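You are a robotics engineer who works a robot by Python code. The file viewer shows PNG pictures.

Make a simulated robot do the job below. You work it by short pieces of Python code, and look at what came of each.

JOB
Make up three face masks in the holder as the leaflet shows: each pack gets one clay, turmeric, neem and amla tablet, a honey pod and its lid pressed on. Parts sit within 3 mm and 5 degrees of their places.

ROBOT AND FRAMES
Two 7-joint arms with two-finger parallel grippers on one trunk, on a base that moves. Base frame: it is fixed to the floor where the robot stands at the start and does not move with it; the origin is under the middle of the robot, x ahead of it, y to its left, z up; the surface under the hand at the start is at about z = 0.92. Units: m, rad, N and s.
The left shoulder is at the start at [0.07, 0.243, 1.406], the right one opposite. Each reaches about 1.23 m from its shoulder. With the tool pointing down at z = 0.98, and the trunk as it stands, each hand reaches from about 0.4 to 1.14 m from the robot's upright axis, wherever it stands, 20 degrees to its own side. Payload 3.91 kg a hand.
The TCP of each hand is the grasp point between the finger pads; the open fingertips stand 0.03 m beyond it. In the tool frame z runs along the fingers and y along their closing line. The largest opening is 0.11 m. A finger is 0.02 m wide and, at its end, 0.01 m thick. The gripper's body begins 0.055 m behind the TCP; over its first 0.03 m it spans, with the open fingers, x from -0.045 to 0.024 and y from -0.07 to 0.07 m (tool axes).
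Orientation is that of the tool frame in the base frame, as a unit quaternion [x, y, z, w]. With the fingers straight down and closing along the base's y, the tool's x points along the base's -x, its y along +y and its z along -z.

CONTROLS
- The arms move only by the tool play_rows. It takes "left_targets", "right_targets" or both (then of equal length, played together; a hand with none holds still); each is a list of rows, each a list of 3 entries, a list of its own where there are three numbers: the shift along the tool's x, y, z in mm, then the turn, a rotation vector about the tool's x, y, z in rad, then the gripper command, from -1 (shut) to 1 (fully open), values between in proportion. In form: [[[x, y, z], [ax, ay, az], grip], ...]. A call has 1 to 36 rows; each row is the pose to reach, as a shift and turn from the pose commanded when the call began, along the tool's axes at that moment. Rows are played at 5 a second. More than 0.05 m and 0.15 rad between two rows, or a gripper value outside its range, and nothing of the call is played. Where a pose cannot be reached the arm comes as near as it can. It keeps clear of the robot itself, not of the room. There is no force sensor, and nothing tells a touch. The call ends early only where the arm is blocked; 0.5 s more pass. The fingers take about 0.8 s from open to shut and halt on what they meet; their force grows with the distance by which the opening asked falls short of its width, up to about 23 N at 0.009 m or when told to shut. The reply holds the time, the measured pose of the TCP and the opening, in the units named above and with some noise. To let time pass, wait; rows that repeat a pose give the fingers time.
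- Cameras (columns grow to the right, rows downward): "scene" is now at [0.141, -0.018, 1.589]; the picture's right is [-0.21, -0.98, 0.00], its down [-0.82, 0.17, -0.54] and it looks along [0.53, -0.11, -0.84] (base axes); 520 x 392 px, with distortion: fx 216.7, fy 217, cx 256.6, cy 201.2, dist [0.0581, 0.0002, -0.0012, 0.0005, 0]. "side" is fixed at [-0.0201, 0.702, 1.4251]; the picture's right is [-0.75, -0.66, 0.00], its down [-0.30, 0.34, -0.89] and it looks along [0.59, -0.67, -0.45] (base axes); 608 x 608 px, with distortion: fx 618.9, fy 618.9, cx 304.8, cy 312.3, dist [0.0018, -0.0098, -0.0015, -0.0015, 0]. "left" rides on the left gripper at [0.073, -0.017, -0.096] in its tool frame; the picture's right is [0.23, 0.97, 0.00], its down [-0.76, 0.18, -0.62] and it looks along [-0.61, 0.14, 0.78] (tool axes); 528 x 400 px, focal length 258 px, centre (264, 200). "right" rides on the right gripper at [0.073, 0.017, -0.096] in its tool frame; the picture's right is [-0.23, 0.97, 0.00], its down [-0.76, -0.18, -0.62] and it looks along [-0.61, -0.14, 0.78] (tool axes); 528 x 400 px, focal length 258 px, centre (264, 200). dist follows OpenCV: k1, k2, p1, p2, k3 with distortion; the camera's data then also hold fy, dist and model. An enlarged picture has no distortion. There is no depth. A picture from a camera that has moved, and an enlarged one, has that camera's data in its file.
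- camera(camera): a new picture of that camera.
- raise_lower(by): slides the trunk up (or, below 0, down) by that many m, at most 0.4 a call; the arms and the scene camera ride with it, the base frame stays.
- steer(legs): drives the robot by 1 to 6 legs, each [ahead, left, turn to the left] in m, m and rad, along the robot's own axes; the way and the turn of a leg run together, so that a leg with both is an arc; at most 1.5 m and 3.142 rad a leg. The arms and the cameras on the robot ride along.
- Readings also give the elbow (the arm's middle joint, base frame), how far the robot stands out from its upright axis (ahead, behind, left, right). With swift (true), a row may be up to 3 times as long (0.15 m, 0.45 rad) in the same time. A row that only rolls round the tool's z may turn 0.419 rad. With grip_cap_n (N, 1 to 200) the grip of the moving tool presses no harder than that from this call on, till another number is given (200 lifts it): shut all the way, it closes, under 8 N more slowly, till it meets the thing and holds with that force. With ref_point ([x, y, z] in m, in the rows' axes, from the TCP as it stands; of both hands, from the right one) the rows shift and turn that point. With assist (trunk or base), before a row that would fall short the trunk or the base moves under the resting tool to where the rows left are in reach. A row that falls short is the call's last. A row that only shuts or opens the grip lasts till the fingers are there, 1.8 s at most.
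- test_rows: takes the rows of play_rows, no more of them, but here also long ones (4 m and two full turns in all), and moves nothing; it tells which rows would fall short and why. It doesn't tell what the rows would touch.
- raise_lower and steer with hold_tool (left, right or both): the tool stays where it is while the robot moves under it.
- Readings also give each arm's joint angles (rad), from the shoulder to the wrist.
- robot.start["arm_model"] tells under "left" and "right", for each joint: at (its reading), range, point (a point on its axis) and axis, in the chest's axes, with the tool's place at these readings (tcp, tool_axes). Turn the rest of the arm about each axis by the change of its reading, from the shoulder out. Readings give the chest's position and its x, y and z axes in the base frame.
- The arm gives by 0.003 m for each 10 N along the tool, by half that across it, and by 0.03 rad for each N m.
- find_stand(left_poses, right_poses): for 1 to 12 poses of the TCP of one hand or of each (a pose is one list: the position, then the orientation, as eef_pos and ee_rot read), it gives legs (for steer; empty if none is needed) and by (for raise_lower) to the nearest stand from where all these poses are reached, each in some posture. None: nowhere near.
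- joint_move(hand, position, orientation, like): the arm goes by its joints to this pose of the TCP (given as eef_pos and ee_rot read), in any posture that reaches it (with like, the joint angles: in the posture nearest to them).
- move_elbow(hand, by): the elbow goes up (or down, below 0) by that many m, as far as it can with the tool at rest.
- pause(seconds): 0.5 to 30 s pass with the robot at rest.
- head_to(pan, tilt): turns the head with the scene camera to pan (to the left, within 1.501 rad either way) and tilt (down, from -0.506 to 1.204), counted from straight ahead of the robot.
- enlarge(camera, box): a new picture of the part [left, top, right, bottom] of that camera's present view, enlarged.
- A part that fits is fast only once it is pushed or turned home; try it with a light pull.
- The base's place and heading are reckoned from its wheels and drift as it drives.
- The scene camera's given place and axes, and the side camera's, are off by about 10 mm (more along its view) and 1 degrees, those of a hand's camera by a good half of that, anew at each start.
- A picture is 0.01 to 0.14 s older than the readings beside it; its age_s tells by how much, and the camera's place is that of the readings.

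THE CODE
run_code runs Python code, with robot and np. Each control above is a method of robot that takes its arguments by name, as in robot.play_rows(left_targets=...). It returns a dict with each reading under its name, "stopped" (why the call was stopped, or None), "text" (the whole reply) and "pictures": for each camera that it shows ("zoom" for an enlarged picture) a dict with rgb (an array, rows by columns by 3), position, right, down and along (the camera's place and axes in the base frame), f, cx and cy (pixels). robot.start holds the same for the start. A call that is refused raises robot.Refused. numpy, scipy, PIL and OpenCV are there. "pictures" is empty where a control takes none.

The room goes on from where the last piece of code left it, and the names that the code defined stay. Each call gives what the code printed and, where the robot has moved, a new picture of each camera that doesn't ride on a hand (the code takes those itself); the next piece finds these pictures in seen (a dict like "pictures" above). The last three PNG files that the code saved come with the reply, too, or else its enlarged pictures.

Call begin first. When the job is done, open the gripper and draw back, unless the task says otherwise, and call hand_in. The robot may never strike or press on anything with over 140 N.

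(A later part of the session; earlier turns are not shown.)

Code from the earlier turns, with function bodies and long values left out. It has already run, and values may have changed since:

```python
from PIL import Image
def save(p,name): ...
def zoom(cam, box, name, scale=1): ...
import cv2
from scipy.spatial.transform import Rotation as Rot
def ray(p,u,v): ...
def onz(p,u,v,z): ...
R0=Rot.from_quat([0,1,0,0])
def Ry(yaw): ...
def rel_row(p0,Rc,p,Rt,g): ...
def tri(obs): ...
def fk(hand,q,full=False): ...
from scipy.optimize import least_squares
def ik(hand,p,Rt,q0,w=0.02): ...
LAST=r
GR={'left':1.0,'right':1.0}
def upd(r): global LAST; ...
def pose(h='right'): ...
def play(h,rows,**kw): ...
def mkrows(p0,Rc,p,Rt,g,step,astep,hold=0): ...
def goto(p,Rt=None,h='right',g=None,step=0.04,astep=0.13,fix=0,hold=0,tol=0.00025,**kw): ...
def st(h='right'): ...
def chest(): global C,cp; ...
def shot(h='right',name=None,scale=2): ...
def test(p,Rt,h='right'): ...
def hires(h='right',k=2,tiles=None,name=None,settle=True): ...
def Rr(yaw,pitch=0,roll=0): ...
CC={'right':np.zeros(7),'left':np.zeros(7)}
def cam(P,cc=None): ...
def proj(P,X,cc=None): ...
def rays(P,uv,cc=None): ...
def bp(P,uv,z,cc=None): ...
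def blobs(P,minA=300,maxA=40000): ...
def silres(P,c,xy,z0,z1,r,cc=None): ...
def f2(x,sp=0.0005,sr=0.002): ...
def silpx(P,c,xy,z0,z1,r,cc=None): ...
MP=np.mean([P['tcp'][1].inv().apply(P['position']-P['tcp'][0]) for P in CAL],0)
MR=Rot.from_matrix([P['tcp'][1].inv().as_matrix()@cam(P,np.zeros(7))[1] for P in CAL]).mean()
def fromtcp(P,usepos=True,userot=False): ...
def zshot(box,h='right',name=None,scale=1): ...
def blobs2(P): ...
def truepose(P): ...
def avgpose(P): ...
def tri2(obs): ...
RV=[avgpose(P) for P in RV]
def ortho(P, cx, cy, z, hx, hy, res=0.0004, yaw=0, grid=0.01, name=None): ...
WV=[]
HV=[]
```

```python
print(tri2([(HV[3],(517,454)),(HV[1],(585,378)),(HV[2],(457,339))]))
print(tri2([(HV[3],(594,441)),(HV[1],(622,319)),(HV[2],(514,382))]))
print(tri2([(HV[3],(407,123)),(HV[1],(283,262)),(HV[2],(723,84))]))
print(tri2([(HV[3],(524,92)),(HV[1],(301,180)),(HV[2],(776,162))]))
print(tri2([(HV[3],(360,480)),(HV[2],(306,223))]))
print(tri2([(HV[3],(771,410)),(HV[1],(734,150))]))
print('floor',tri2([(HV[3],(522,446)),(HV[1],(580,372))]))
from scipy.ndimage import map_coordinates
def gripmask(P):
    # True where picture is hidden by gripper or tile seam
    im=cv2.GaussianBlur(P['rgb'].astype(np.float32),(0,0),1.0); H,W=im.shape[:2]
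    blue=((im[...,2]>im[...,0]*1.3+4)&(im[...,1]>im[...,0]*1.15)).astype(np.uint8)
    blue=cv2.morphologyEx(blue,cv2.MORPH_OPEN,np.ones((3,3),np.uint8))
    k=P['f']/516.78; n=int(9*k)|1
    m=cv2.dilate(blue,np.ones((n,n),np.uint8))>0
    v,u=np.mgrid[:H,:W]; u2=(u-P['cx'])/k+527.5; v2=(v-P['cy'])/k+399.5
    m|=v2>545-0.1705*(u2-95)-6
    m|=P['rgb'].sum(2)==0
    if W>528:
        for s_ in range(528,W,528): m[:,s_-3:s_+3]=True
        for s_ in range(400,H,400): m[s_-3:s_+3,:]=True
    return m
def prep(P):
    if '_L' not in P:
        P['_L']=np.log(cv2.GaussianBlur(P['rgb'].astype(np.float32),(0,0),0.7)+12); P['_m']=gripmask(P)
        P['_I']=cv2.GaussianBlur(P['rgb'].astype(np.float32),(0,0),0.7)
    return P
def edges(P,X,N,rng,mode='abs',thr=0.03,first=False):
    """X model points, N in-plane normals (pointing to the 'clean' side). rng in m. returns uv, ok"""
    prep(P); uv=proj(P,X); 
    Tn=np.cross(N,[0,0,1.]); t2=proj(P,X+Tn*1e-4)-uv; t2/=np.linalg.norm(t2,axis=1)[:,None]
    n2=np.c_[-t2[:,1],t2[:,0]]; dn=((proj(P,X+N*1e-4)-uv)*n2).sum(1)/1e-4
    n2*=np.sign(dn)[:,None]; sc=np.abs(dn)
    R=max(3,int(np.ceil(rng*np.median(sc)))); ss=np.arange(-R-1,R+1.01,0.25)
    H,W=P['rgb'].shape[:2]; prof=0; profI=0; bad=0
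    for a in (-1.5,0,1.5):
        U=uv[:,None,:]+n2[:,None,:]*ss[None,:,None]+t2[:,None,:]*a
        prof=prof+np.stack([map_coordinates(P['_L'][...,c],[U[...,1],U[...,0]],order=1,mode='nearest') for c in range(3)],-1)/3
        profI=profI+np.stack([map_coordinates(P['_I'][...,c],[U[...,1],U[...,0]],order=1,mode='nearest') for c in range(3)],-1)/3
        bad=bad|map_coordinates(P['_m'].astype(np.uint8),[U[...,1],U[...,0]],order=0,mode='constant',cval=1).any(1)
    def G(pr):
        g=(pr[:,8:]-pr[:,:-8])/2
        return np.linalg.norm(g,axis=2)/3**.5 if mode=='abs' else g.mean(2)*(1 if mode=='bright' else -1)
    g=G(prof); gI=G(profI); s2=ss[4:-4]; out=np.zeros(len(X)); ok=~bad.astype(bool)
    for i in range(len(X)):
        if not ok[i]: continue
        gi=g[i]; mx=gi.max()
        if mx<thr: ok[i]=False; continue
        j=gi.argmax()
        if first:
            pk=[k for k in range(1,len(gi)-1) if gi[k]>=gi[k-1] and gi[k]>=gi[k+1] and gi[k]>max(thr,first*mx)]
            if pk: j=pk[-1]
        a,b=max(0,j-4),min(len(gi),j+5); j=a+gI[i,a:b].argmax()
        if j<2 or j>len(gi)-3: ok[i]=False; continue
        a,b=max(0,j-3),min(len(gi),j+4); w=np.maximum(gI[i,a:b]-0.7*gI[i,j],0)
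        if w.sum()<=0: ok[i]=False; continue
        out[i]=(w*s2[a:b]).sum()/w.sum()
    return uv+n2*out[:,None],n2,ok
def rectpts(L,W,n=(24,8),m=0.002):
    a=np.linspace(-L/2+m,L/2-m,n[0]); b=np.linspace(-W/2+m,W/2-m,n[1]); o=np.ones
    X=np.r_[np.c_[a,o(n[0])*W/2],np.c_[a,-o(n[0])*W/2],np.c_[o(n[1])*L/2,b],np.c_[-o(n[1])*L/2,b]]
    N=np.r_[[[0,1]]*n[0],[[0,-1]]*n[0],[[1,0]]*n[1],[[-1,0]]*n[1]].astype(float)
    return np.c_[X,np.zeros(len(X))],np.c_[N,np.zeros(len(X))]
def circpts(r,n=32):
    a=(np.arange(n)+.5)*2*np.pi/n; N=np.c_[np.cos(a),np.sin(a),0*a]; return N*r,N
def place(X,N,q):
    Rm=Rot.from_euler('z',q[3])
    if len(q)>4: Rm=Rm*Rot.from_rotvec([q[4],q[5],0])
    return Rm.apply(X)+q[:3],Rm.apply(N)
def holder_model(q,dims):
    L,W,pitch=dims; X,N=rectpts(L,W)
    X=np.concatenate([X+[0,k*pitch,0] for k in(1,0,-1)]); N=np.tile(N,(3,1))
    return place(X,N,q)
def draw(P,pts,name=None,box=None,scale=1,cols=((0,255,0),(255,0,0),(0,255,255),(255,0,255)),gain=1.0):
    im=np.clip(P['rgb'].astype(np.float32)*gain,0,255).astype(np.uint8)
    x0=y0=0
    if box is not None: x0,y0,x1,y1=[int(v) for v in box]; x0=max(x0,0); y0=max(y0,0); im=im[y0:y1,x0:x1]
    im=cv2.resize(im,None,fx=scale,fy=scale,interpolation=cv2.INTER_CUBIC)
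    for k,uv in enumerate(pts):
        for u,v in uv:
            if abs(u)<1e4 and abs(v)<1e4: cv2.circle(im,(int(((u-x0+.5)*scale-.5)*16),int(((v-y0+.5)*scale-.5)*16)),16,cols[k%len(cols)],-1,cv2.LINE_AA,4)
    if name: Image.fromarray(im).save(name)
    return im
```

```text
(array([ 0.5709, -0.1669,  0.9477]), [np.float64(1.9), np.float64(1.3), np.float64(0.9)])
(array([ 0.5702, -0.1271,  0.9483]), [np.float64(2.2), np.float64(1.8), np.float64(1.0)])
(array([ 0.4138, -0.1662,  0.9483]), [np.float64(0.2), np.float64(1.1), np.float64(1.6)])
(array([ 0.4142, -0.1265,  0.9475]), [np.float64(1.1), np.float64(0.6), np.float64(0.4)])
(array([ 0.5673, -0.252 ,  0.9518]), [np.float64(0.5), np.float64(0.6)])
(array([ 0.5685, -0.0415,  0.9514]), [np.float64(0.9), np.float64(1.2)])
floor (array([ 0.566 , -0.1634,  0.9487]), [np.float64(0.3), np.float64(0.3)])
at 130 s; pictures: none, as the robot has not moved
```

```python
PD=np.array([0.154,0.038,0.054,0.0225,-0.0585,0.01475,0.01075])  # L,W,x honey,x amla,x clay,r honey,r tablet
def wellx(d=None):
    d=PD if d is None else d
    return np.r_[np.linspace(d[4],d[3],4),d[2]]  # clay, turmeric, neem, amla, honey
def pack_model(q,d=None):
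    d=PD if d is None else d
    X,N=rectpts(d[0],d[1]); Xs=[X]; Ns=[-N]
    for k,x in enumerate(wellx(d)):
        X,N=circpts(d[5] if k==4 else d[6]); Xs.append(X+[x,0,0]); Ns.append(N)
    return place(np.concatenate(Xs),np.concatenate(Ns),q)
PQ={'A':np.array([0.665,-0.5535,0.9375,-0.10]),'B':np.array([0.622,-0.705,0.9375,-0.005]),'C':np.array([0.478,-0.506,0.9375,np.pi/2-0.07])}
HQ=np.array([0.4922,-0.1467,0.949,0.0]); HD=np.array([0.157,0.040,0.085])
views=RV+WV+HV
for P in views: P['dv']=np.zeros(6)
def observe(P,model,rng,mode,first=False,thr=0.03):
    X,N=model; o,M,_=cam(P); 
    front=((X-o)@M[:,2])>0.03
    X=np.where(front[:,None],X,o+M[:,2]*0.1+M[:,0])
    uv,n2,ok=edges(P,X,N,rng,mode,first=first,thr=thr); ok&=front
    return np.where(ok)[0],uv[ok],n2[ok]
def collect(rng):
    O=[]
    for i,P in enumerate(views):
        if i<7:
            for n in 'ABC':
                ob=observe(P,pack_model(PQ[n]),rng,'bright',first=0.4,thr=0.04)
                if len(ob[0])>20: O.append((i,n)+ob)
        else: O.append((i,'H')+observe(P,holder_model(HQ,HD),rng,'abs',first=0.35,thr=0.05))
    return O
def BA(O,fs):
    global PD,HQ,HD
    nv=len(views)
    def unpack(x): return np.r_[x[:6],0],x[6:13],{n:x[13+4*k:17+4*k] for k,n in enumerate('ABC')},x[25:29],x[29:32],x[32:].reshape(-1,6)
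    cc0=CC['right'][:6].copy() if 'CC0' not in globals() else CC0[:6]
    def f(x):
        cc,pd,pq,hq,hd,V=unpack(x); M={n:pack_model(pq[n],pd)[0] for n in 'ABC'}; M['H']=holder_model(hq,hd)[0]; r=[]
        for i,n,idx,uv,n2 in O:
            e=((proj(dict(views[i],dv=V[i]),M[n][idx],cc)-uv)*n2).sum(1)/fs
            r.append(np.sign(e)*np.sqrt(np.log1p(e**2))*fs/0.8)
        return np.r_[np.concatenate(r),(V[:,:3]/0.0005).ravel(),(V[:,3:]/0.0015).ravel(),(cc[:3]-cc0[:3])/0.0007,(cc[3:6]-cc0[3:])/0.003]
    x0=np.r_[CC['right'][:6],PD,PQ['A'],PQ['B'],PQ['C'],HQ,HD,np.concatenate([P['dv'] for P in views])]
    s=least_squares(f,x0,x_scale=0.001,max_nfev=12)
    cc,PD,pq,HQ,HD,V=unpack(s.x); CC['right']=cc; PQ.update(pq)
    for P,v in zip(views,V): P['dv']=v
    print('cost',s.cost,len(s.fun),np.median(np.abs(s.fun))*0.8)
CC0=CC['right'].copy()
for rng,fs in[(0.0025,2),(0.0015,1),(0.0008,0.7)]:
    O=collect(rng); BA(O,fs)
print(CC['right'].round(4),PD.round(5),{k:v.round(4) for k,v in PQ.items()},HQ.round(4),HD.round(5),sep='\n'); print((np.array([P['dv'] for P in views])*1000).round(2))
def showfit(i,name):
    P=views[i]; draw(P,[np.concatenate([uv for ii,n,idx,uv,n2 in O if ii==i]),np.concatenate([proj(P,(holder_model(HQ,HD) if n=='H' else pack_model(PQ[n]))[0][idx]) for ii,n,idx,uv,n2 in O if ii==i])],name,box=(150,0,850,480),scale=2,gain=1.3)
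showfit(2,'a.png'); showfit(10,'b.png')
```

```text
cost 327.5497279456785 3195 0.15093095335579748
cost 232.85069738784304 3385 0.12351836152390855
cost 191.7280393147032 3393 0.12453004354255504
[ 0.0032  0.0056 -0.0038  0.0035  0.0076  0.008   0.    ]
[ 0.15453  0.03821  0.05585  0.02163 -0.05966  0.01435  0.01078]
{'A': array([ 0.6671, -0.5531,  0.9368, -0.1003]), 'B': array([ 0.6217, -0.7043,  0.937 , -0.0037]), 'C': array([ 0.4788, -0.5043,  0.9369,  1.4946])}
[ 0.4924 -0.1465  0.9492 -0.0043]
[0.15559 0.03972 0.08497]
[[ 0.37  0.18 -0.06 -0.61 -0.58  0.3 ]
 [ 0.08  0.61  0.46 -0.01 -0.14 -0.65]
 [ 0.66  0.09 -0.26  0.15 -0.63  0.36]
 [-0.42 -0.33 -0.26  0.11 -0.26 -0.97]
 [-0.53 -0.48  0.17 -0.58  1.08  0.58]
 [-0.3   0.5   0.03  1.07  0.37  1.53]
 [ 0.15 -0.58 -0.1   0.24 -1.16 -0.88]
 [-0.3   0.29  0.41  0.84  0.21 -0.01]
 [ 0.45 -0.14 -0.35 -0.95 -0.36 -0.36]
 [-0.52  0.27  0.91 -0.91 -0.27  1.4 ]
 [ 0.37 -0.42 -0.97  0.37  1.31 -0.19]]
at 130 s; pictures: a.png, b.png
```

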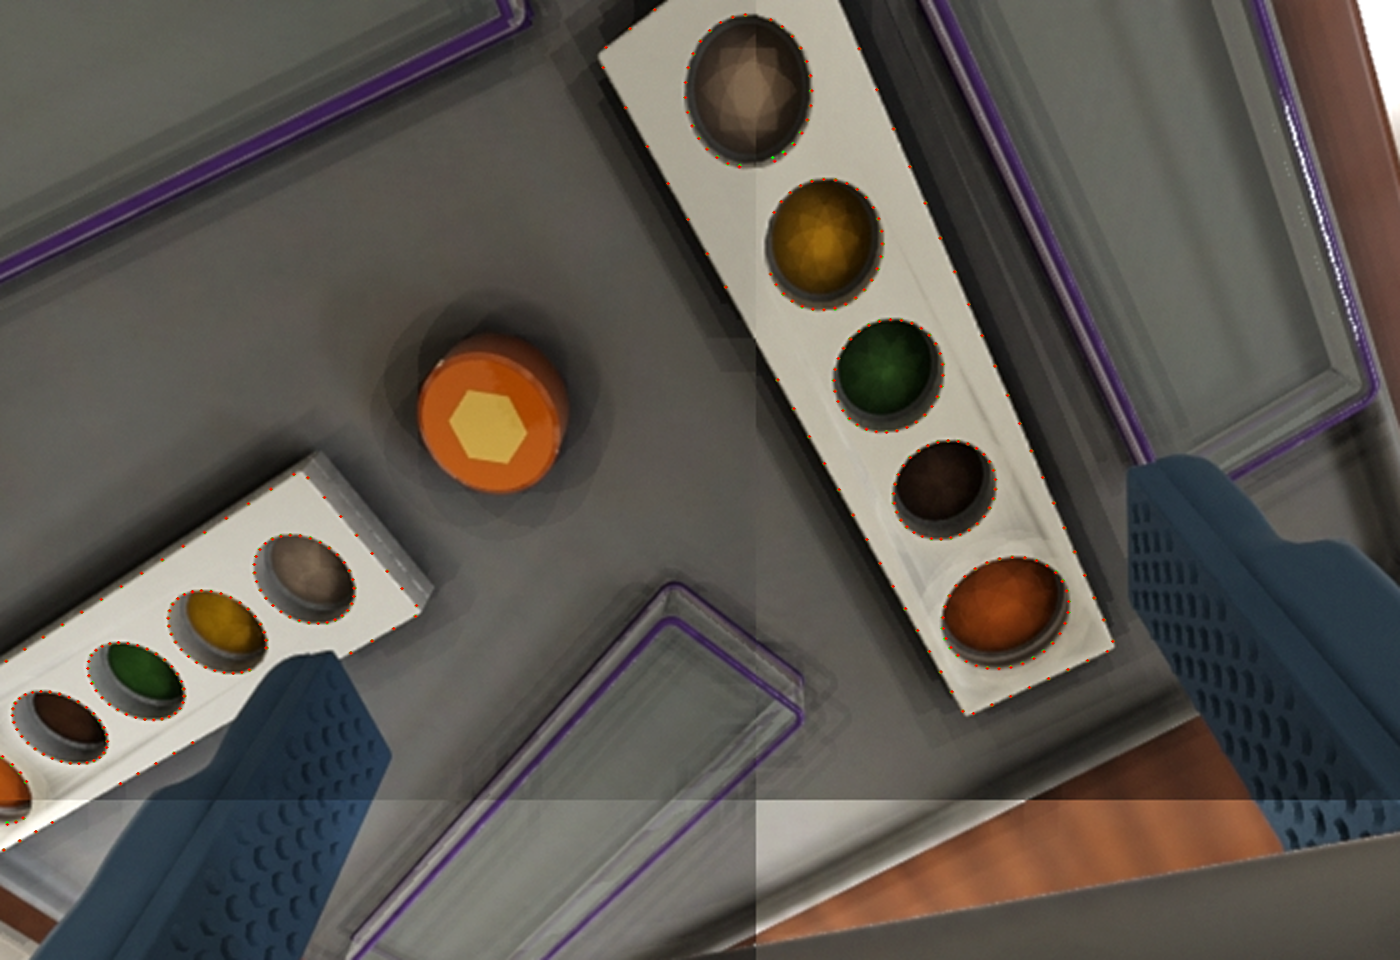

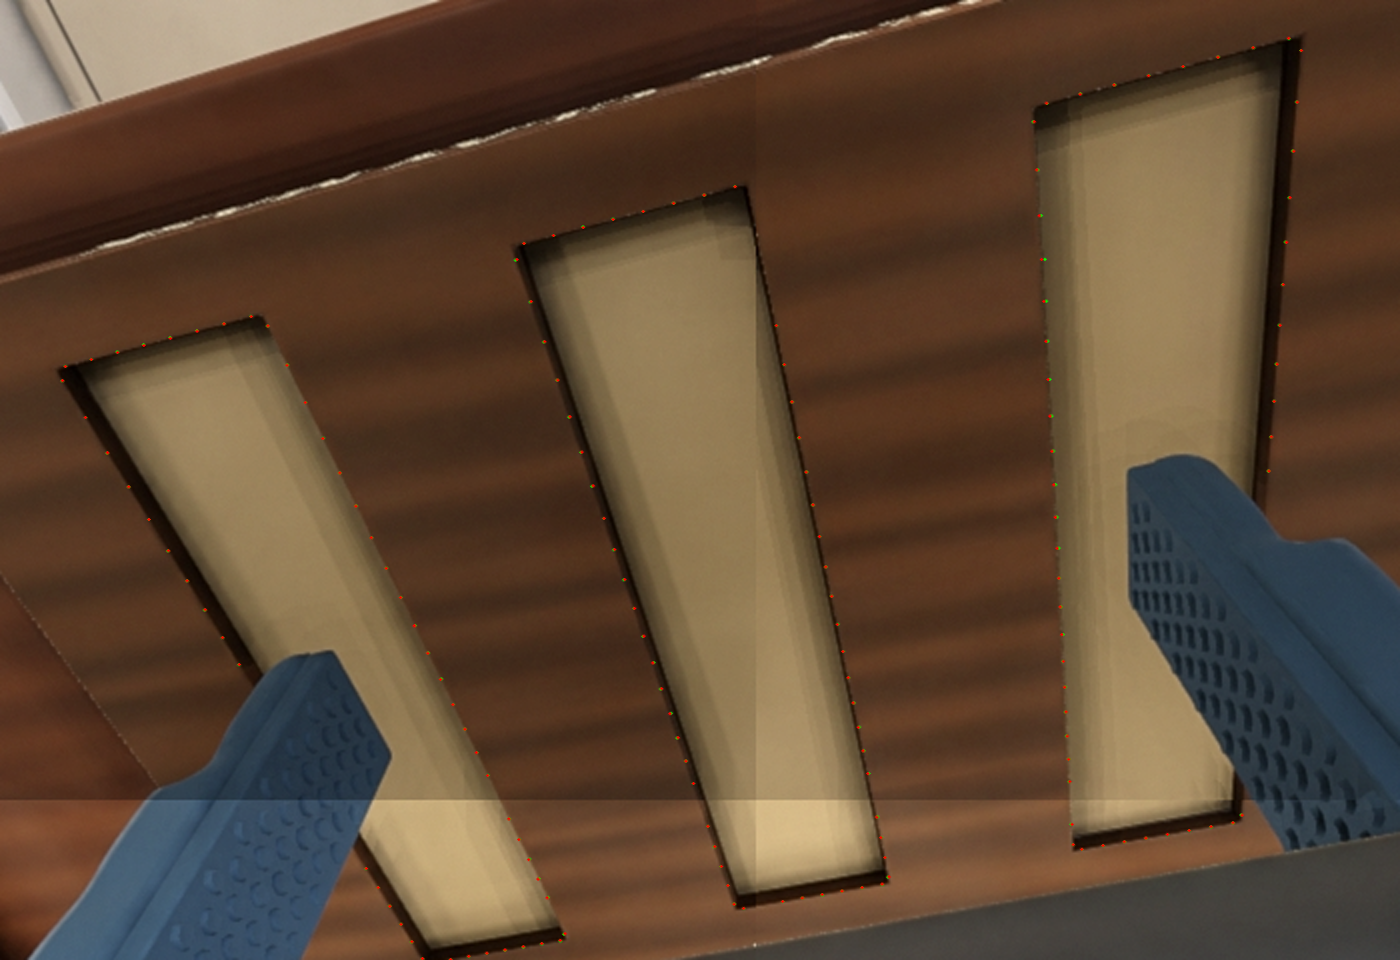

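```python
def onplane(P,uv,p0,n):
    o,d=rays(P,uv); d=d[0]; n=np.array(n,float); return o+d*((np.array(p0)-o)@n)/(d@n)
P=HV[3]
print('pocket floor',onplane(P,(150+810/2,885/2),HQ[:3]+[HD[0]/2,0,0],(1,0,0)), onplane(P,(150+225/2,600/2),HQ[:3]+[0,-HD[2]-HD[1]/2,0],(0,1,0)))
P=WV[1]
print('packB bottom edge',onplane(P,(260,165),PQ['B'][:3]+[0,PD[1]/2,0],(0,1,0)))
draw(WV[1],[],'a.png',box=(100,110,440,270),scale=4,gain=1.4)
FV=[]
goto((0.47,-0.146,1.08),Ry(0))
for g in (1,0.2,-0.3,-0.65,-1):
    play('right',[[[0,0,0],[0,0,0],g]]*5); FV.append(hires(tiles=[(0,0),(1,0),(0,1),(1,1)])); print(g,LAST['right_width'])
im=np.vstack([np.hstack([P['rgb'][200:520,330:730] for P in FV[1:3]]),np.hstack([P['rgb'][200:520,330:730] for P in FV[3:5]])])
Image.fromarray(im).resize((1600,1280),Image.BICUBIC).save('b.png')
```

```text
pocket floor [ 0.57015466 -0.14700833  0.94533569] [ 0.46444308 -0.25136834  0.94113894]
packB bottom edge [ 0.60884419 -0.68523588  0.92332017]
1 0.11
0.2 0.0663
-0.3 0.0383
-0.65 0.0193
-1 0.0002
at 141 s; pictures: scene, side, a.png, b.png
```

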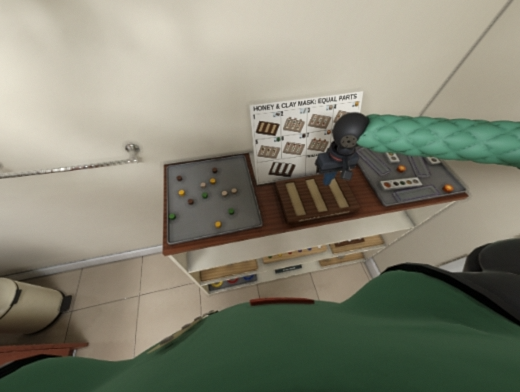

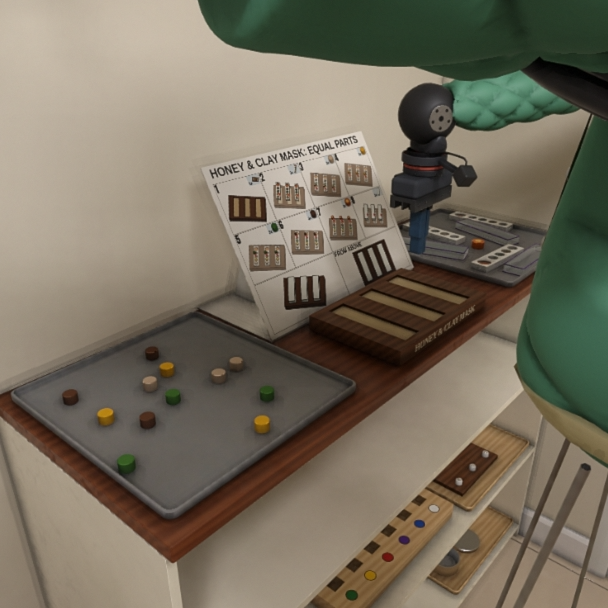

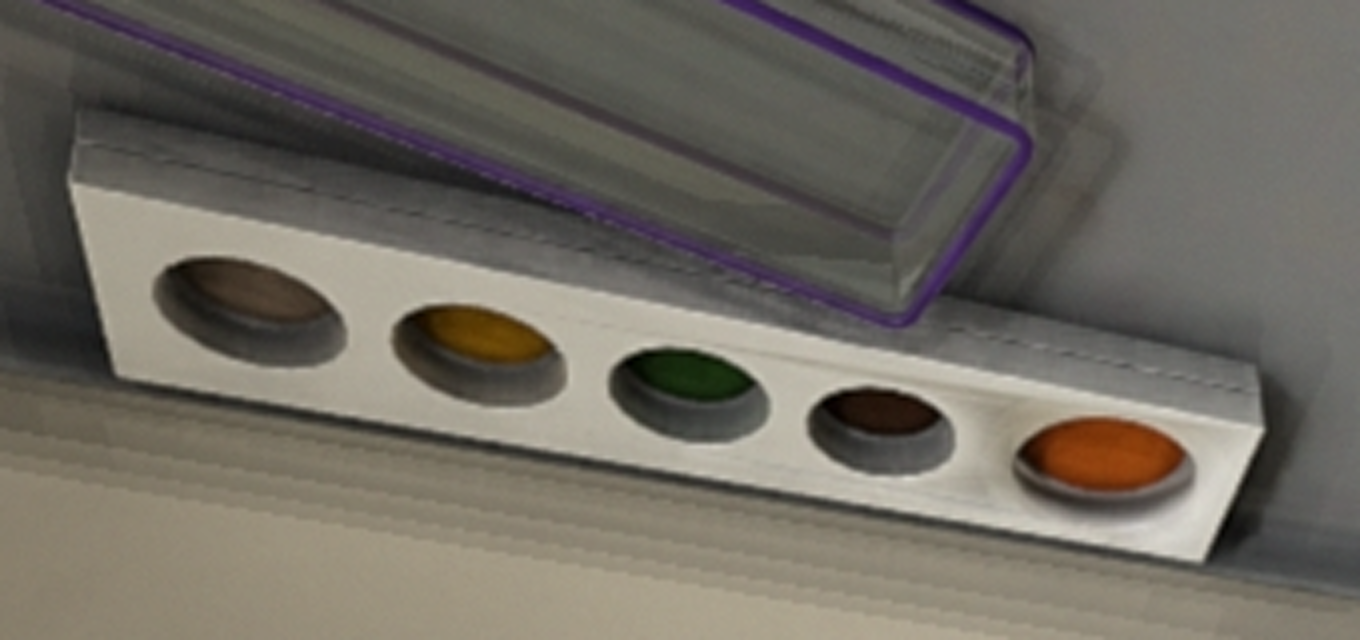

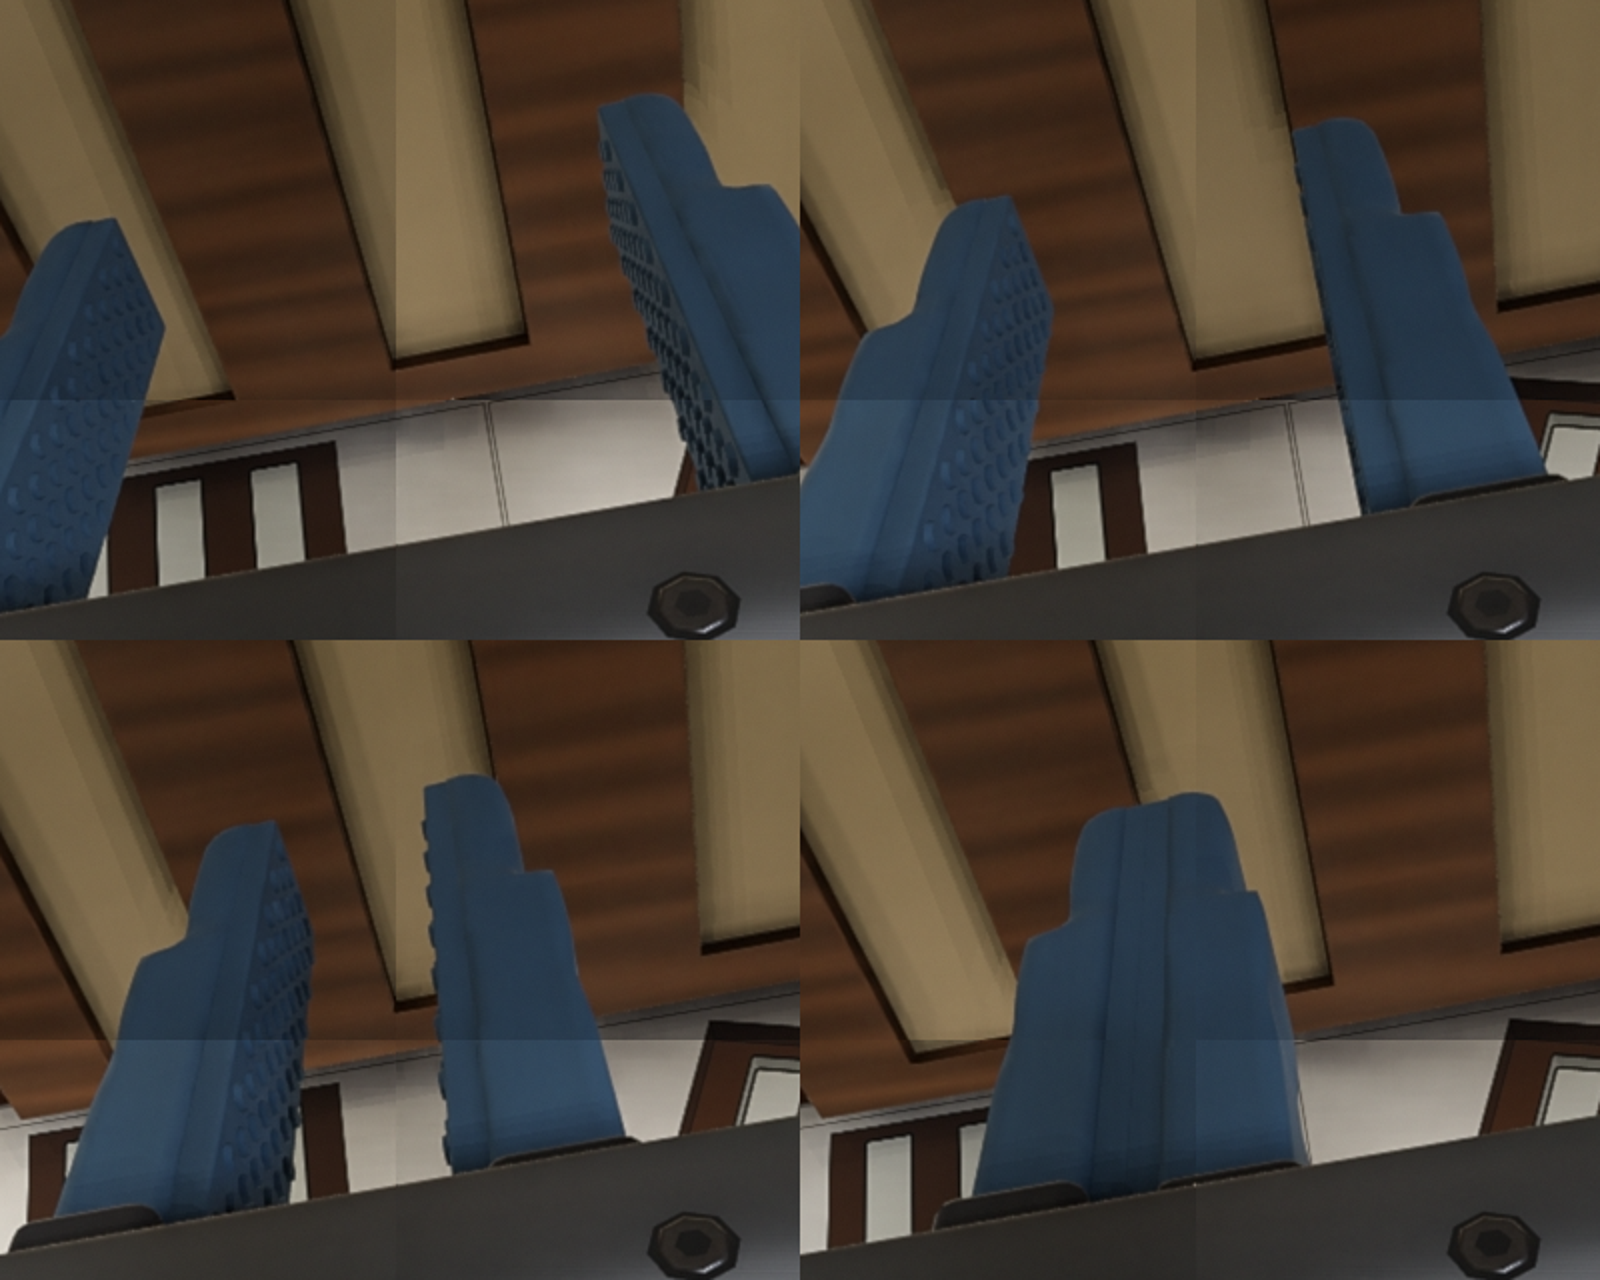

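```python
def toolcam(P):
    # the picture expressed in the tool's frame
    M=MR.as_matrix(); return dict({k:v for k,v in P.items() if k!='dv'},position=MP,right=M[:,0],down=M[:,1],along=M[:,2])
PT=toolcam(FV[0])
ob=[(0.11,-1,0,(316,325)),(0.11,-1,1,(346,378)),(0.11,1,0,(713.5,235)),(0.11,1,1,(716,303)),(0.0663,-1,0,(387.5,308.5)),(0.0663,-1,1,(412,363)),(0.0663,1,0,(628.5,252.5)),(0.0383,-1,0,(433,297.5)),(0.0383,1,0,(576.5,264.5)),(0.0193,-1,0,(467,290)),(0.0193,1,0,(541.5,273))]
def f(x): return np.concatenate([proj(PT,[x[k],x[2]+sg*(w/2+x[4]),x[3]])[0]-uv for w,sg,k,uv in ob])
q=least_squares(f,[0.01,-0.01,0,0.03,0]); print(q.x.round(5),q.fun.round(1))
o,M,_=cam(PT); print('cam in tool',o)
for uv in[(92,548),(930,405),(1028,441),(968,392)]: print(uv,bp(PT,uv,-0.055).round(4),onplane(PT,uv,(0.024,0,0),(1,0,0)).round(4))
# well depth: overlay circles at 4,6,8 mm depth
P=WV[1]; X,N=pack_model(PQ['B']); W_=X[64:]
draw(P,[proj(P,W_-[0,0,d])[::2] for d in(0.004,0.006,0.008)],'a.png',box=(100,110,440,270),scale=5,gain=1.4)
X,N=rectpts(PD[0],PD[1]); X,N=place(X,N,PQ['B'])
draw(P,[proj(P,X-[0,0,d]) for d in(0.008,0.012,0.014)],'b.png',box=(100,110,440,270),scale=5,gain=1.4)
P=HV[2]; X,N=holder_model(HQ,HD)
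draw(P,[proj(P,X-[0,0,d]) for d in(0.003,0.004,0.005,0.006)],'c.png',box=(430,200,720,470),scale=5,gain=1.6)
```

```text
[ 0.00976 -0.00998  0.00024  0.02963  0.0009 ] [-0.7 -1.1 -0.2  0.1  0.3 -0.3 -1.5 -1.2 -0.7 -0.6  0.3  1.3  0.6  1.1  1.1 -0.2  0.2  0.9 -0.1 -0.1  0.4  0.1]
cam in tool [ 0.06908478  0.01918626 -0.10066866]
(92, 548) [[ 0.0222 -0.0555 -0.055 ]] [ 0.024  -0.0526 -0.0568]
(930, 405) [[ 0.022   0.0562 -0.055 ]] [ 0.024   0.0547 -0.0569]
(1028, 441) [[ 0.013   0.0694 -0.055 ]] [ 0.024   0.0595 -0.064 ]
(968, 392) [[ 0.0231  0.06   -0.055 ]] [ 0.024   0.0591 -0.0559]
at 141 s; pictures: a.png, b.png, c.png
```

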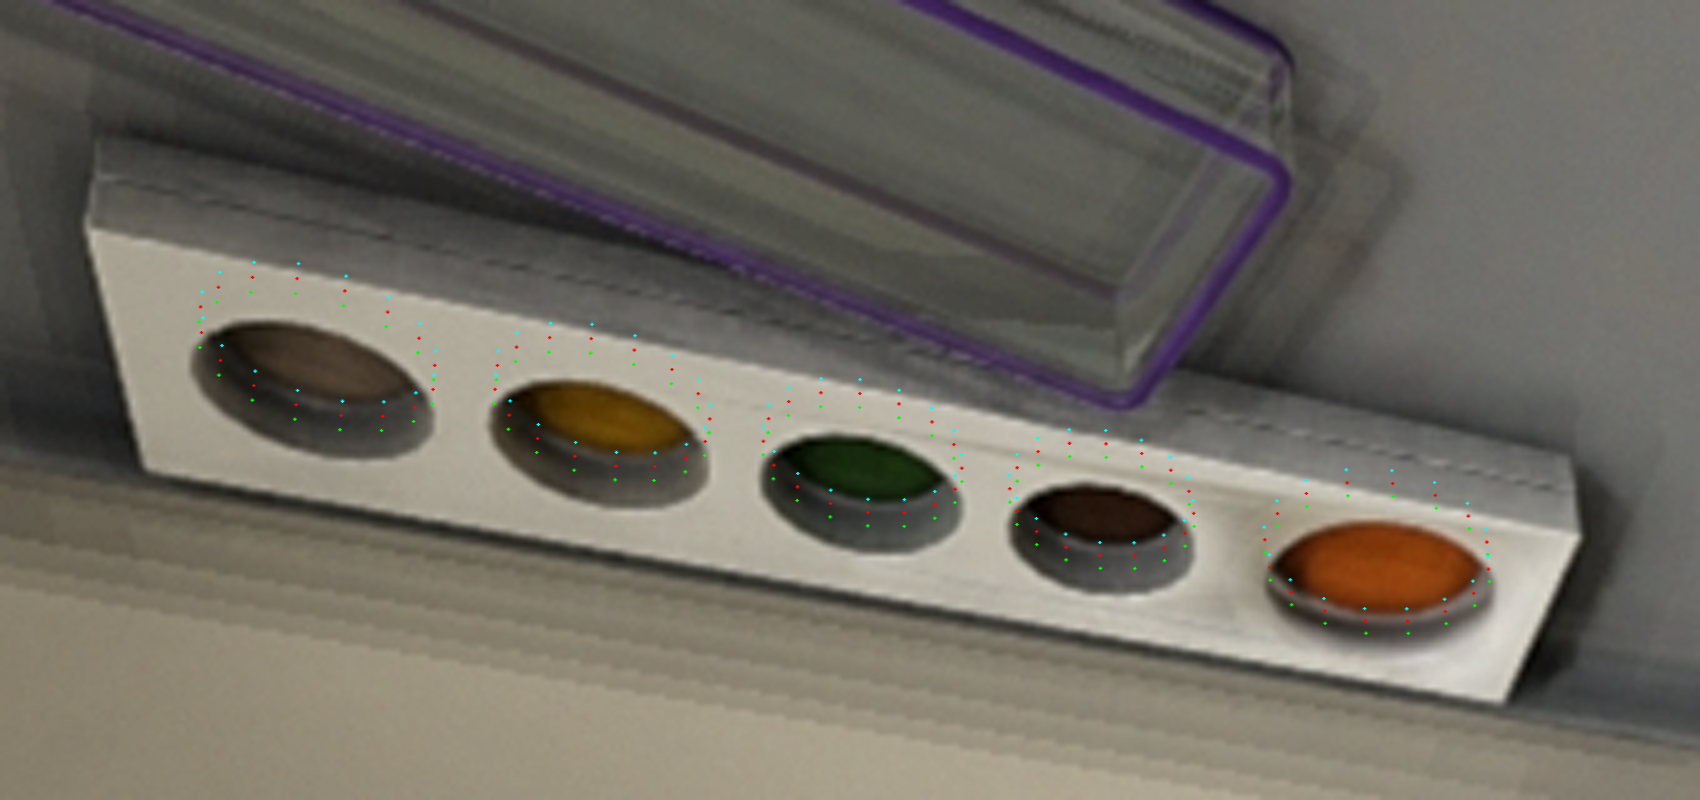

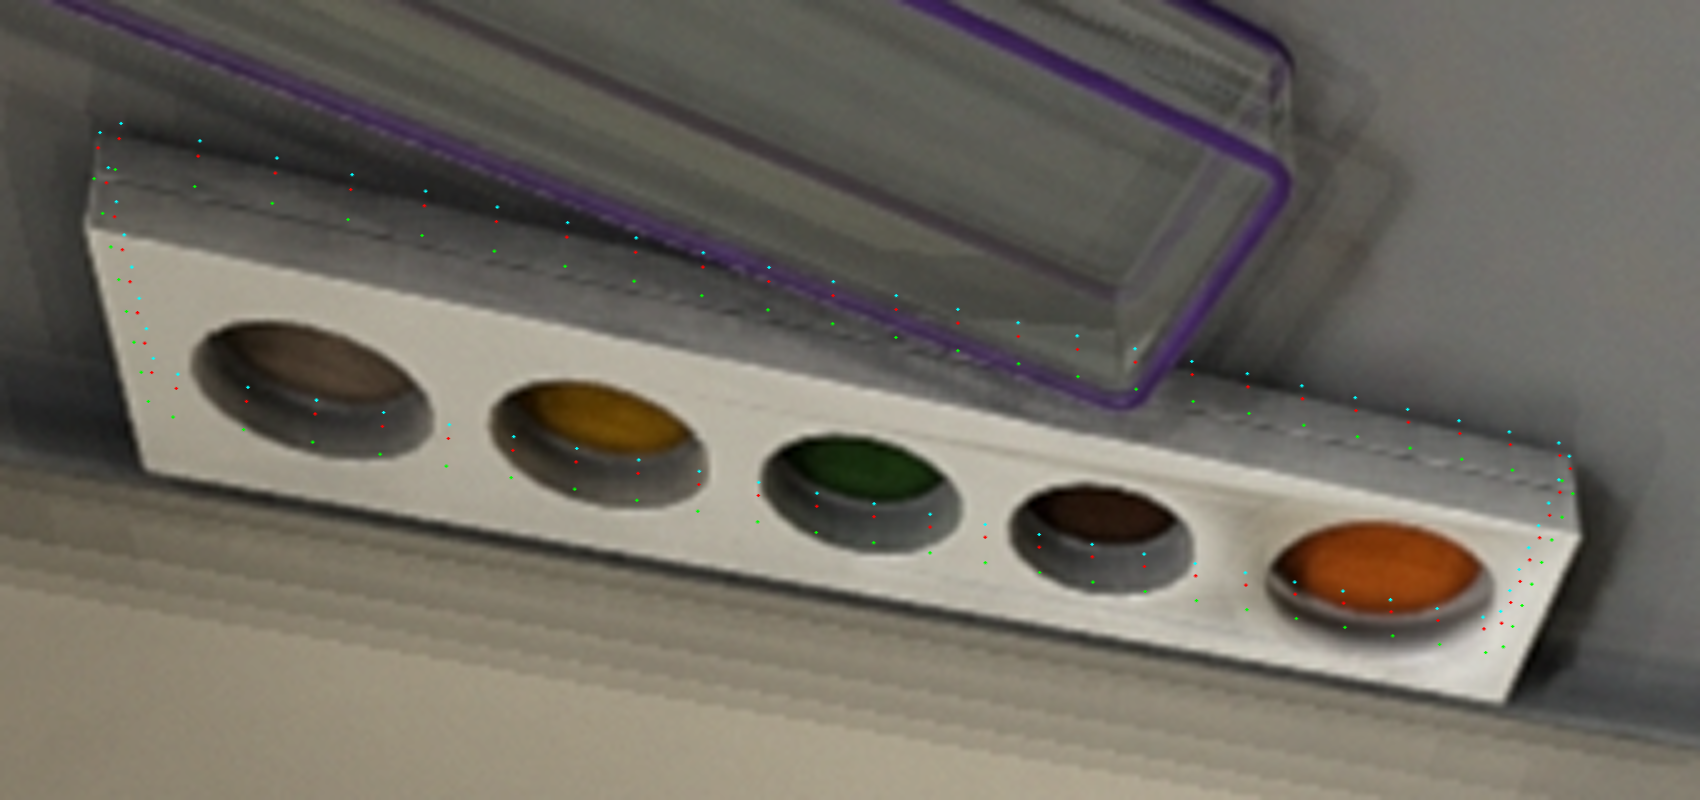

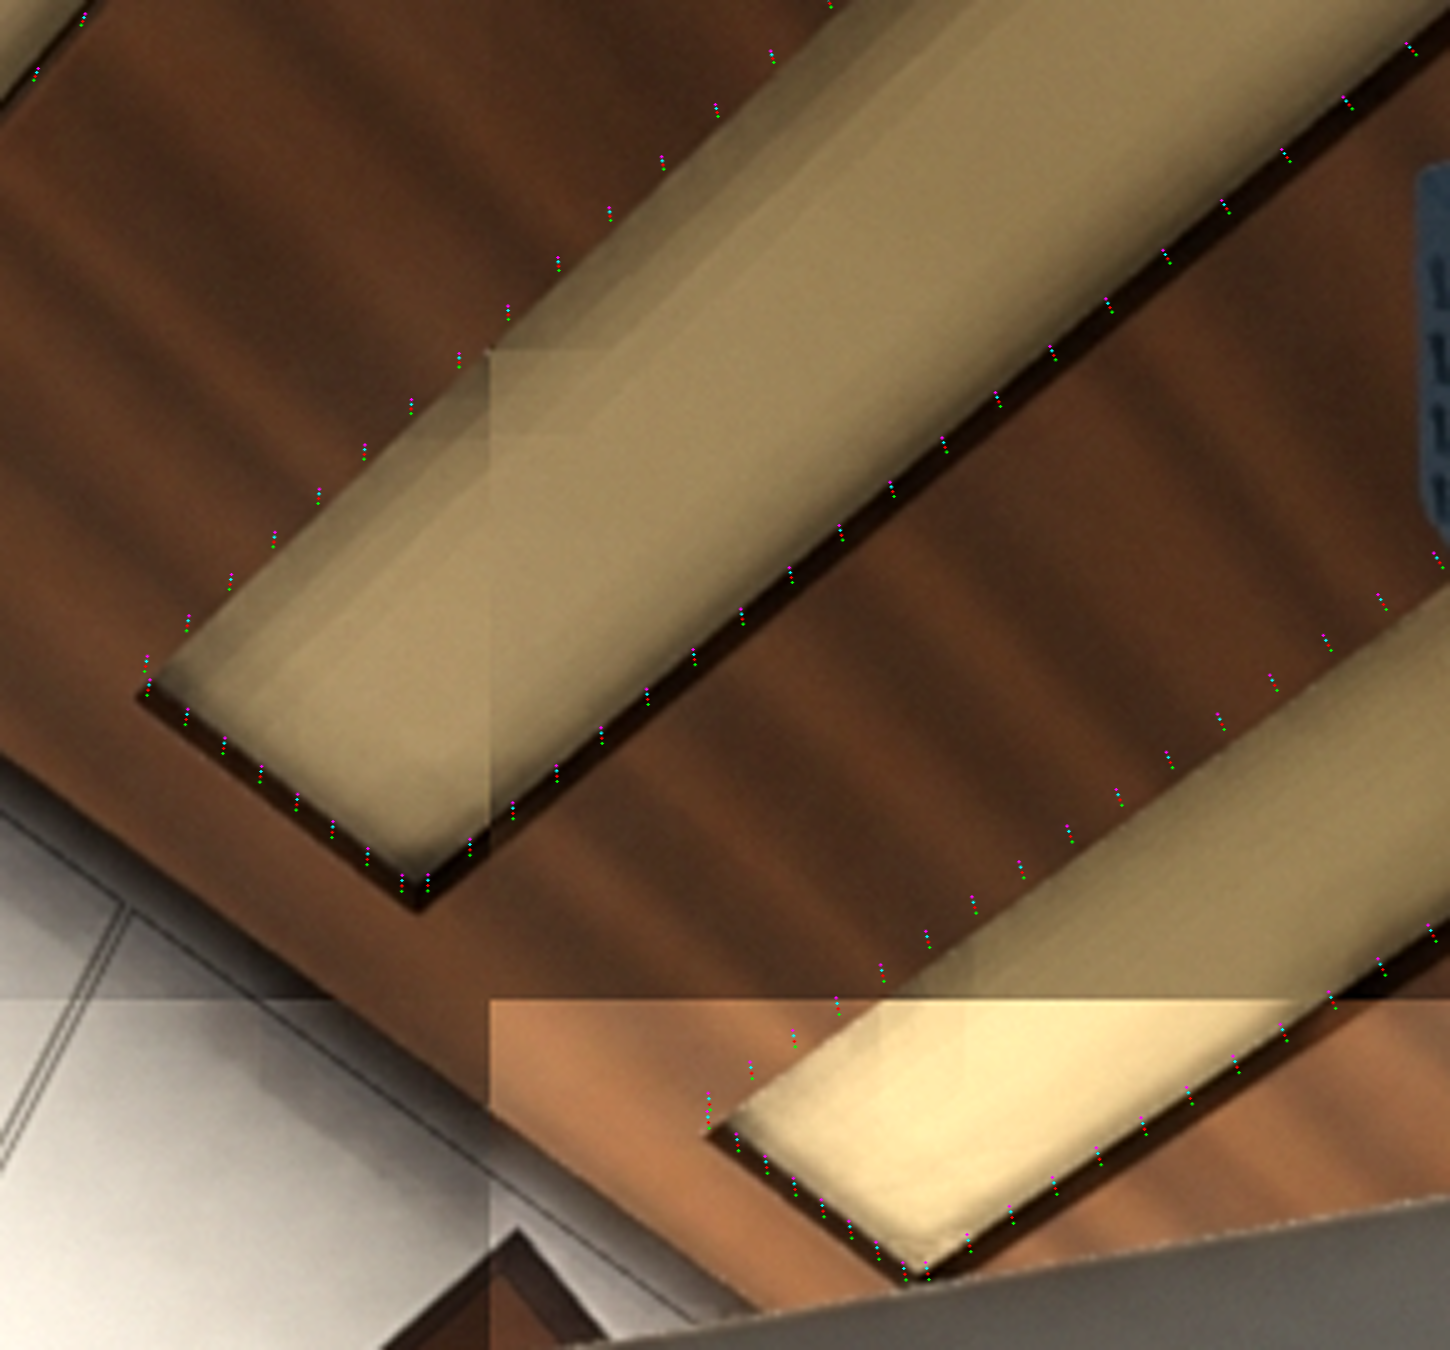

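```python
TIP=0.0298
def gcmd(w): return float(np.clip(w/0.055-1,-1,1))
def grip(w=None,n=5,h='right',**kw):
    g=-1.0 if w is None else gcmd(w)
    r=play(h,[[[0,0,0],[0,0,0],g]]*n,**kw); return LAST[h+'_width']
def look(name=None,tiles=None): return avgpose(hires(name=name,tiles=tiles))
def tool_of(P):
    o,M,_=cam(P,np.zeros(7)); Rc=Rot.from_matrix(M)*MR.inv(); return o-Rc.apply(MP),Rc
def yaw_of(Rc): return (Rc*R0.inv()).as_euler('xyz')[2]
def addmask(P,X,grow=6):
    prep(P); m=np.zeros(P['_m'].shape,np.uint8)
    hull=cv2.convexHull(np.clip(proj(P,X),-5000,5000).astype(np.int32)); cv2.fillConvexPoly(m,hull,1)
    m=cv2.dilate(m,np.ones((grow*2+1,)*2,np.uint8)); return dict(P,_m=P['_m']|(m>0))
def boxpts(q,L,W,z0,z1):
    X=np.array([[a*L/2,b*W/2,c] for a in(-1,1) for b in(-1,1) for c in(z0,z1)]); return place(X,X,q)[0]
def fit(P,fn,q0,mode,first=0.4,thr=0.04,rngs=(0.003,0.0015,0.0007),sig=None,verbose=False):
    q0=np.array(q0,float); q=q0.copy()
    if sig is None: sig=[0.003,0.003,0.002,0.03,0.01,0.01][:len(q)]
    sig=np.array(sig); k=P['f']/516.8
    for rng in rngs:
        idx,uv,n2=observe(P,fn(q),rng,mode,first,thr); fs=max(0.6,rng*700)*k
        if len(idx)<8: return q,dict(n=len(idx),med=9,inl=0,uv=uv,m=uv)
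        def f(x):
            e=((proj(P,fn(x)[0][idx])-uv)*n2).sum(1)/fs
            return np.r_[np.sign(e)*np.sqrt(np.log1p(e**2))*fs/0.5/k,(x-q0)/sig]
        q=least_squares(f,q,x_scale=sig,max_nfev=25).x
    m=proj(P,fn(q)[0][idx]); e=np.abs(((m-uv)*n2).sum(1))
    return q,dict(n=len(idx),med=round(float(np.median(e)),2),inl=int((e<0.8*k).sum()),uv=uv,m=m)
def fs_(i): return 'n%d inl%d med%.2f'%(i['n'],i['inl'],i['med'])
def nudge(dp,dyaw=0,drv=None,n=3,about=None,h='right',**kw):
    """relative move, world axes; about: point the turn is about"""
    p,Rc=pose(h); dR=Rot.from_rotvec([0,0,dyaw] if drv is None else drv); dp=np.array(dp,float)
    if about is not None: dp=dp+dR.apply(p-about)-(p-about)
    a=Rc.inv().apply(dp)*1000; rv=Rc.inv().apply(dR.as_rotvec())
    t=np.arange(1,n+1)/n; s_=0.5*t+0.5*(3*t**2-2*t**3)
    rows=[[[float(x) for x in a*k],[float(x) for x in rv*k],GR[h]] for k in s_]
    return play(h,rows+[rows[-1]],**kw)
def tilt_fix(Rc):
    z=Rc.apply([0,0,1]); return np.cross(z,[0,0,-1.])
def align_to(P,xy,ztip,yaw,n=3):
    p,Rc=tool_of(P); tip=p+Rc.apply([0,0.0002,TIP])
    dy=(yaw-yaw_of(Rc)+np.pi)%(2*np.pi)-np.pi
    d=np.r_[xy,ztip]-tip
    return d,tilt_fix(Rc)+[0,0,dy],tip
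grip(0.062)
goto((0.5,-0.35,1.10),Ry(0)); q=PQ['A']
goto((q[0],q[1],1.05),Ry(q[3])); goto((q[0],q[1],q[2]+TIP+0.015),Ry(q[3]),fix=1); st()
P=look(); qa,i=fit(P,pack_model,PQ['A'],'bright'); print(qa,fs_(i)); print(align_to(P,qa[:2],qa[2]+0.015,qa[3]))
draw(P,[i['uv'],i['m']],'a.png',box=(200,0,860,500),scale=2)
```

```text
right [ 0.6663 -0.5515  0.9825] rpy [-0.35  0.21 -5.85] w 0.0618 q [0.965, 1.264, -1.295, 1.339, 1.459, -1.232, 0.175] elb [0.1893, -0.5449, 1.3531] out [0.77, 0.27, 0.782, 0.837] t 148.8
[ 0.66555432 -0.5530363   0.93627268 -0.09955947] n183 inl167 med0.29
(array([-0.00129049, -0.00156503, -0.00077571]), array([ 0.00498176, -0.00552799,  0.00343271]), array([ 0.6668448 , -0.55147127,  0.95204839]))
at 149 s; pictures: scene, side, a.png
```

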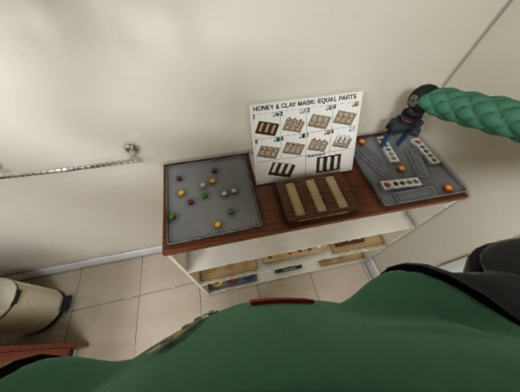

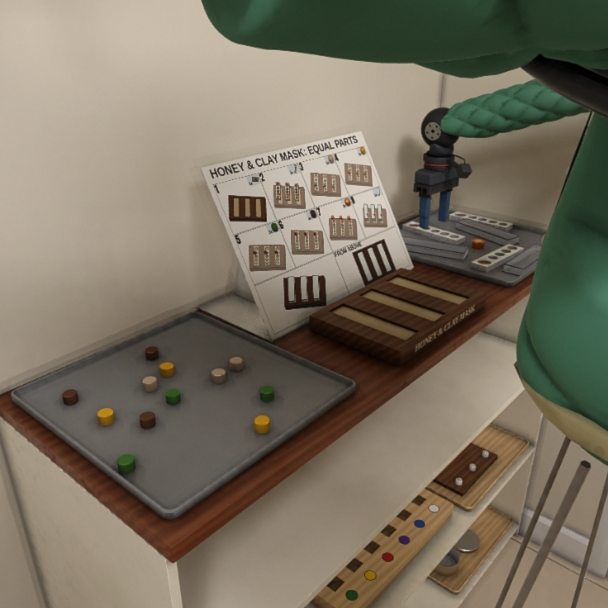

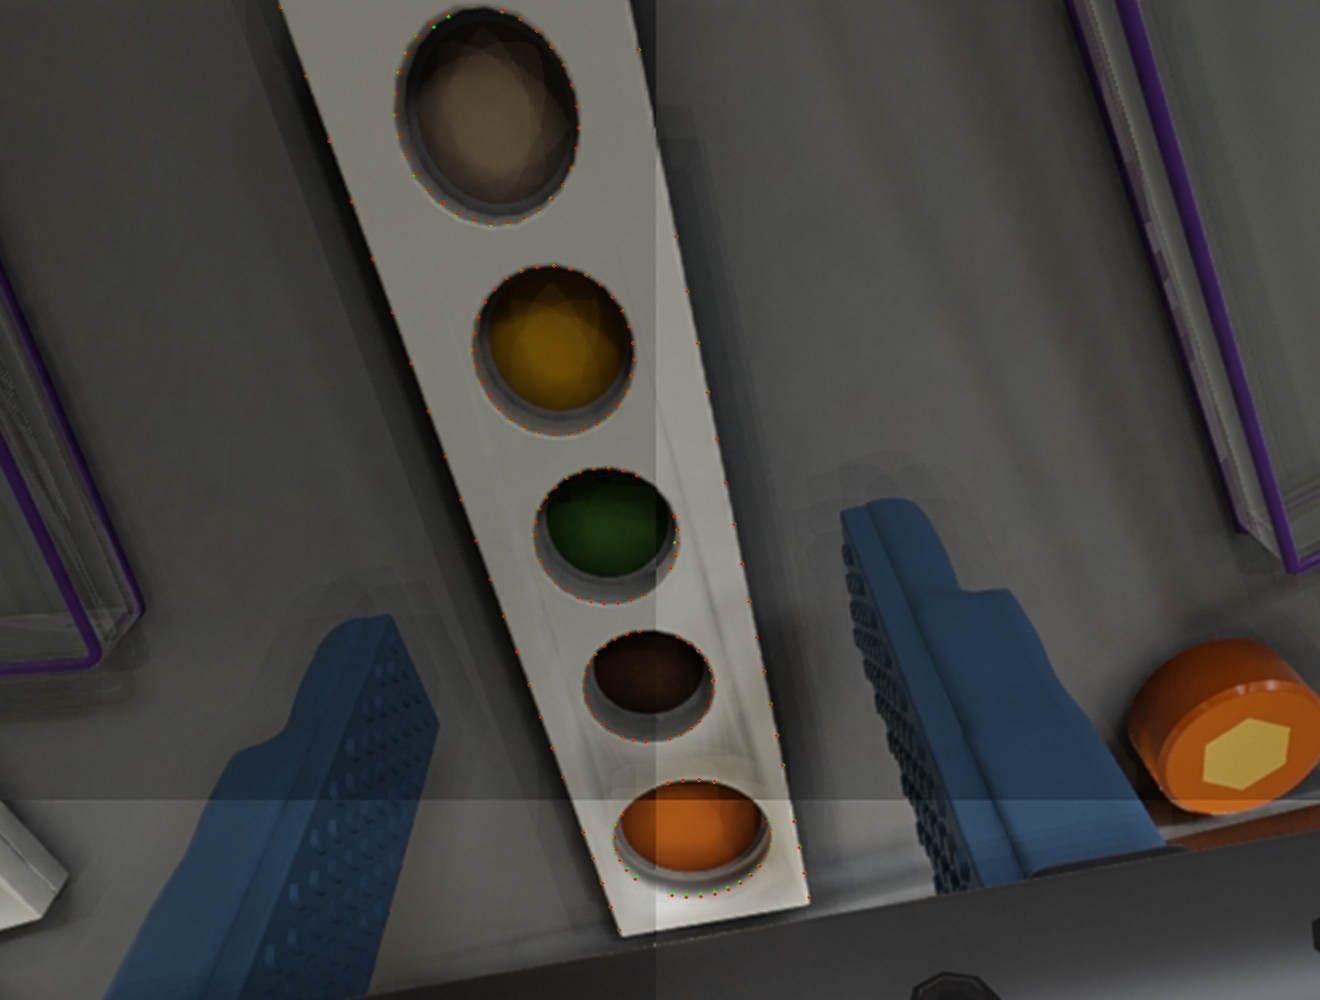

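```python
def pack_fit6(P,q,**kw):
    return fit(P,pack_model,np.r_[q[:4],0,0] if len(q)==4 else q,'bright',**kw)
def approach_pack(q,depth=0.0055,xoff=0.0):
    for zt in(0.004,-depth):
        P=look(); q,i=fit(P,pack_model,q,'bright')
        xy=q[:2]+xoff*np.array([np.cos(q[3]),np.sin(q[3])])
        d,rv,tip=align_to(P,xy,q[2]+zt,q[3]); print(q.round(4),fs_(i),(d*1000).round(1),np.degrees(rv).round(2))
        nudge(d,drv=rv,about=tip,n=4)
    P=look(); q,i=fit(P,pack_model,q,'bright'); d,rv,tip=align_to(P,xy,q[2]-depth,q[3]); print('left',(d*1000).round(1),np.degrees(rv).round(2))
    if abs(d[2])>0.0006: nudge([0,0,d[2]])
    return q
qa=approach_pack(qa)
grip(0.044,n=3); print(grip(None,n=5))
nudge([0,0,0.02],n=5)
def inhand(P,q):
    p,Rc=tool_of(P); Rq=Rot.from_euler('z',q[3])*(Rot.from_rotvec([q[4],q[5],0]) if len(q)>4 else Rot.identity())
    return Rc.inv().apply(q[:3]-p),Rc.inv()*Rq
def predict(P,H):
    p,Rc=tool_of(P); Rq=Rc*H[1]; e=Rq.as_euler('ZYX'); rv=(Rot.from_euler('z',e[0]).inv()*Rq).as_rotvec()
    return np.r_[p+Rc.apply(H[0]),e[0],rv[0],rv[1]]
def hstr(H): return '%s rpy %s'%((H[0]*1000).round(2),np.degrees((R0*H[1]).as_euler('xyz')).round(2))
P=look(); H0=(np.array([0,0,TIP-0.0055]),R0.inv())
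q,i=pack_fit6(P,predict(P,H0)); HP=inhand(P,q); print(hstr(HP),fs_(i)); st()
draw(P,[i['uv'],i['m']],'a.png',box=(200,0,860,500),scale=2)
```

```text
[ 0.6655 -0.5531  0.9364 -0.0995] n181 inl164 med0.27 [ -1.3  -1.7 -11.9] [ 0.29 -0.31  0.2 ]
[ 0.6665 -0.5533  0.938  -0.0994] n168 inl158 med0.29 [ 1.6 -0.  -9. ] [-0.17  0.2   0.24]
left [-0.3  1.1 -0.6] [ 0.23 -0.02 -0.3 ]
0.0369
[ 0.31  0.17 24.34] rpy [ 0.45 -0.14  0.03] n147 inl131 med0.35
right [ 0.6679 -0.5538  0.9819] rpy [ 0.    0.   -5.39] w 0.0369 q [0.953, 1.264, -1.281, 1.335, 1.461, -1.227, 0.159] elb [0.1843, -0.5456, 1.3461] out [0.768, 0.27, 0.782, 0.838] t 158.2
at 158 s; pictures: scene, side, a.png
```

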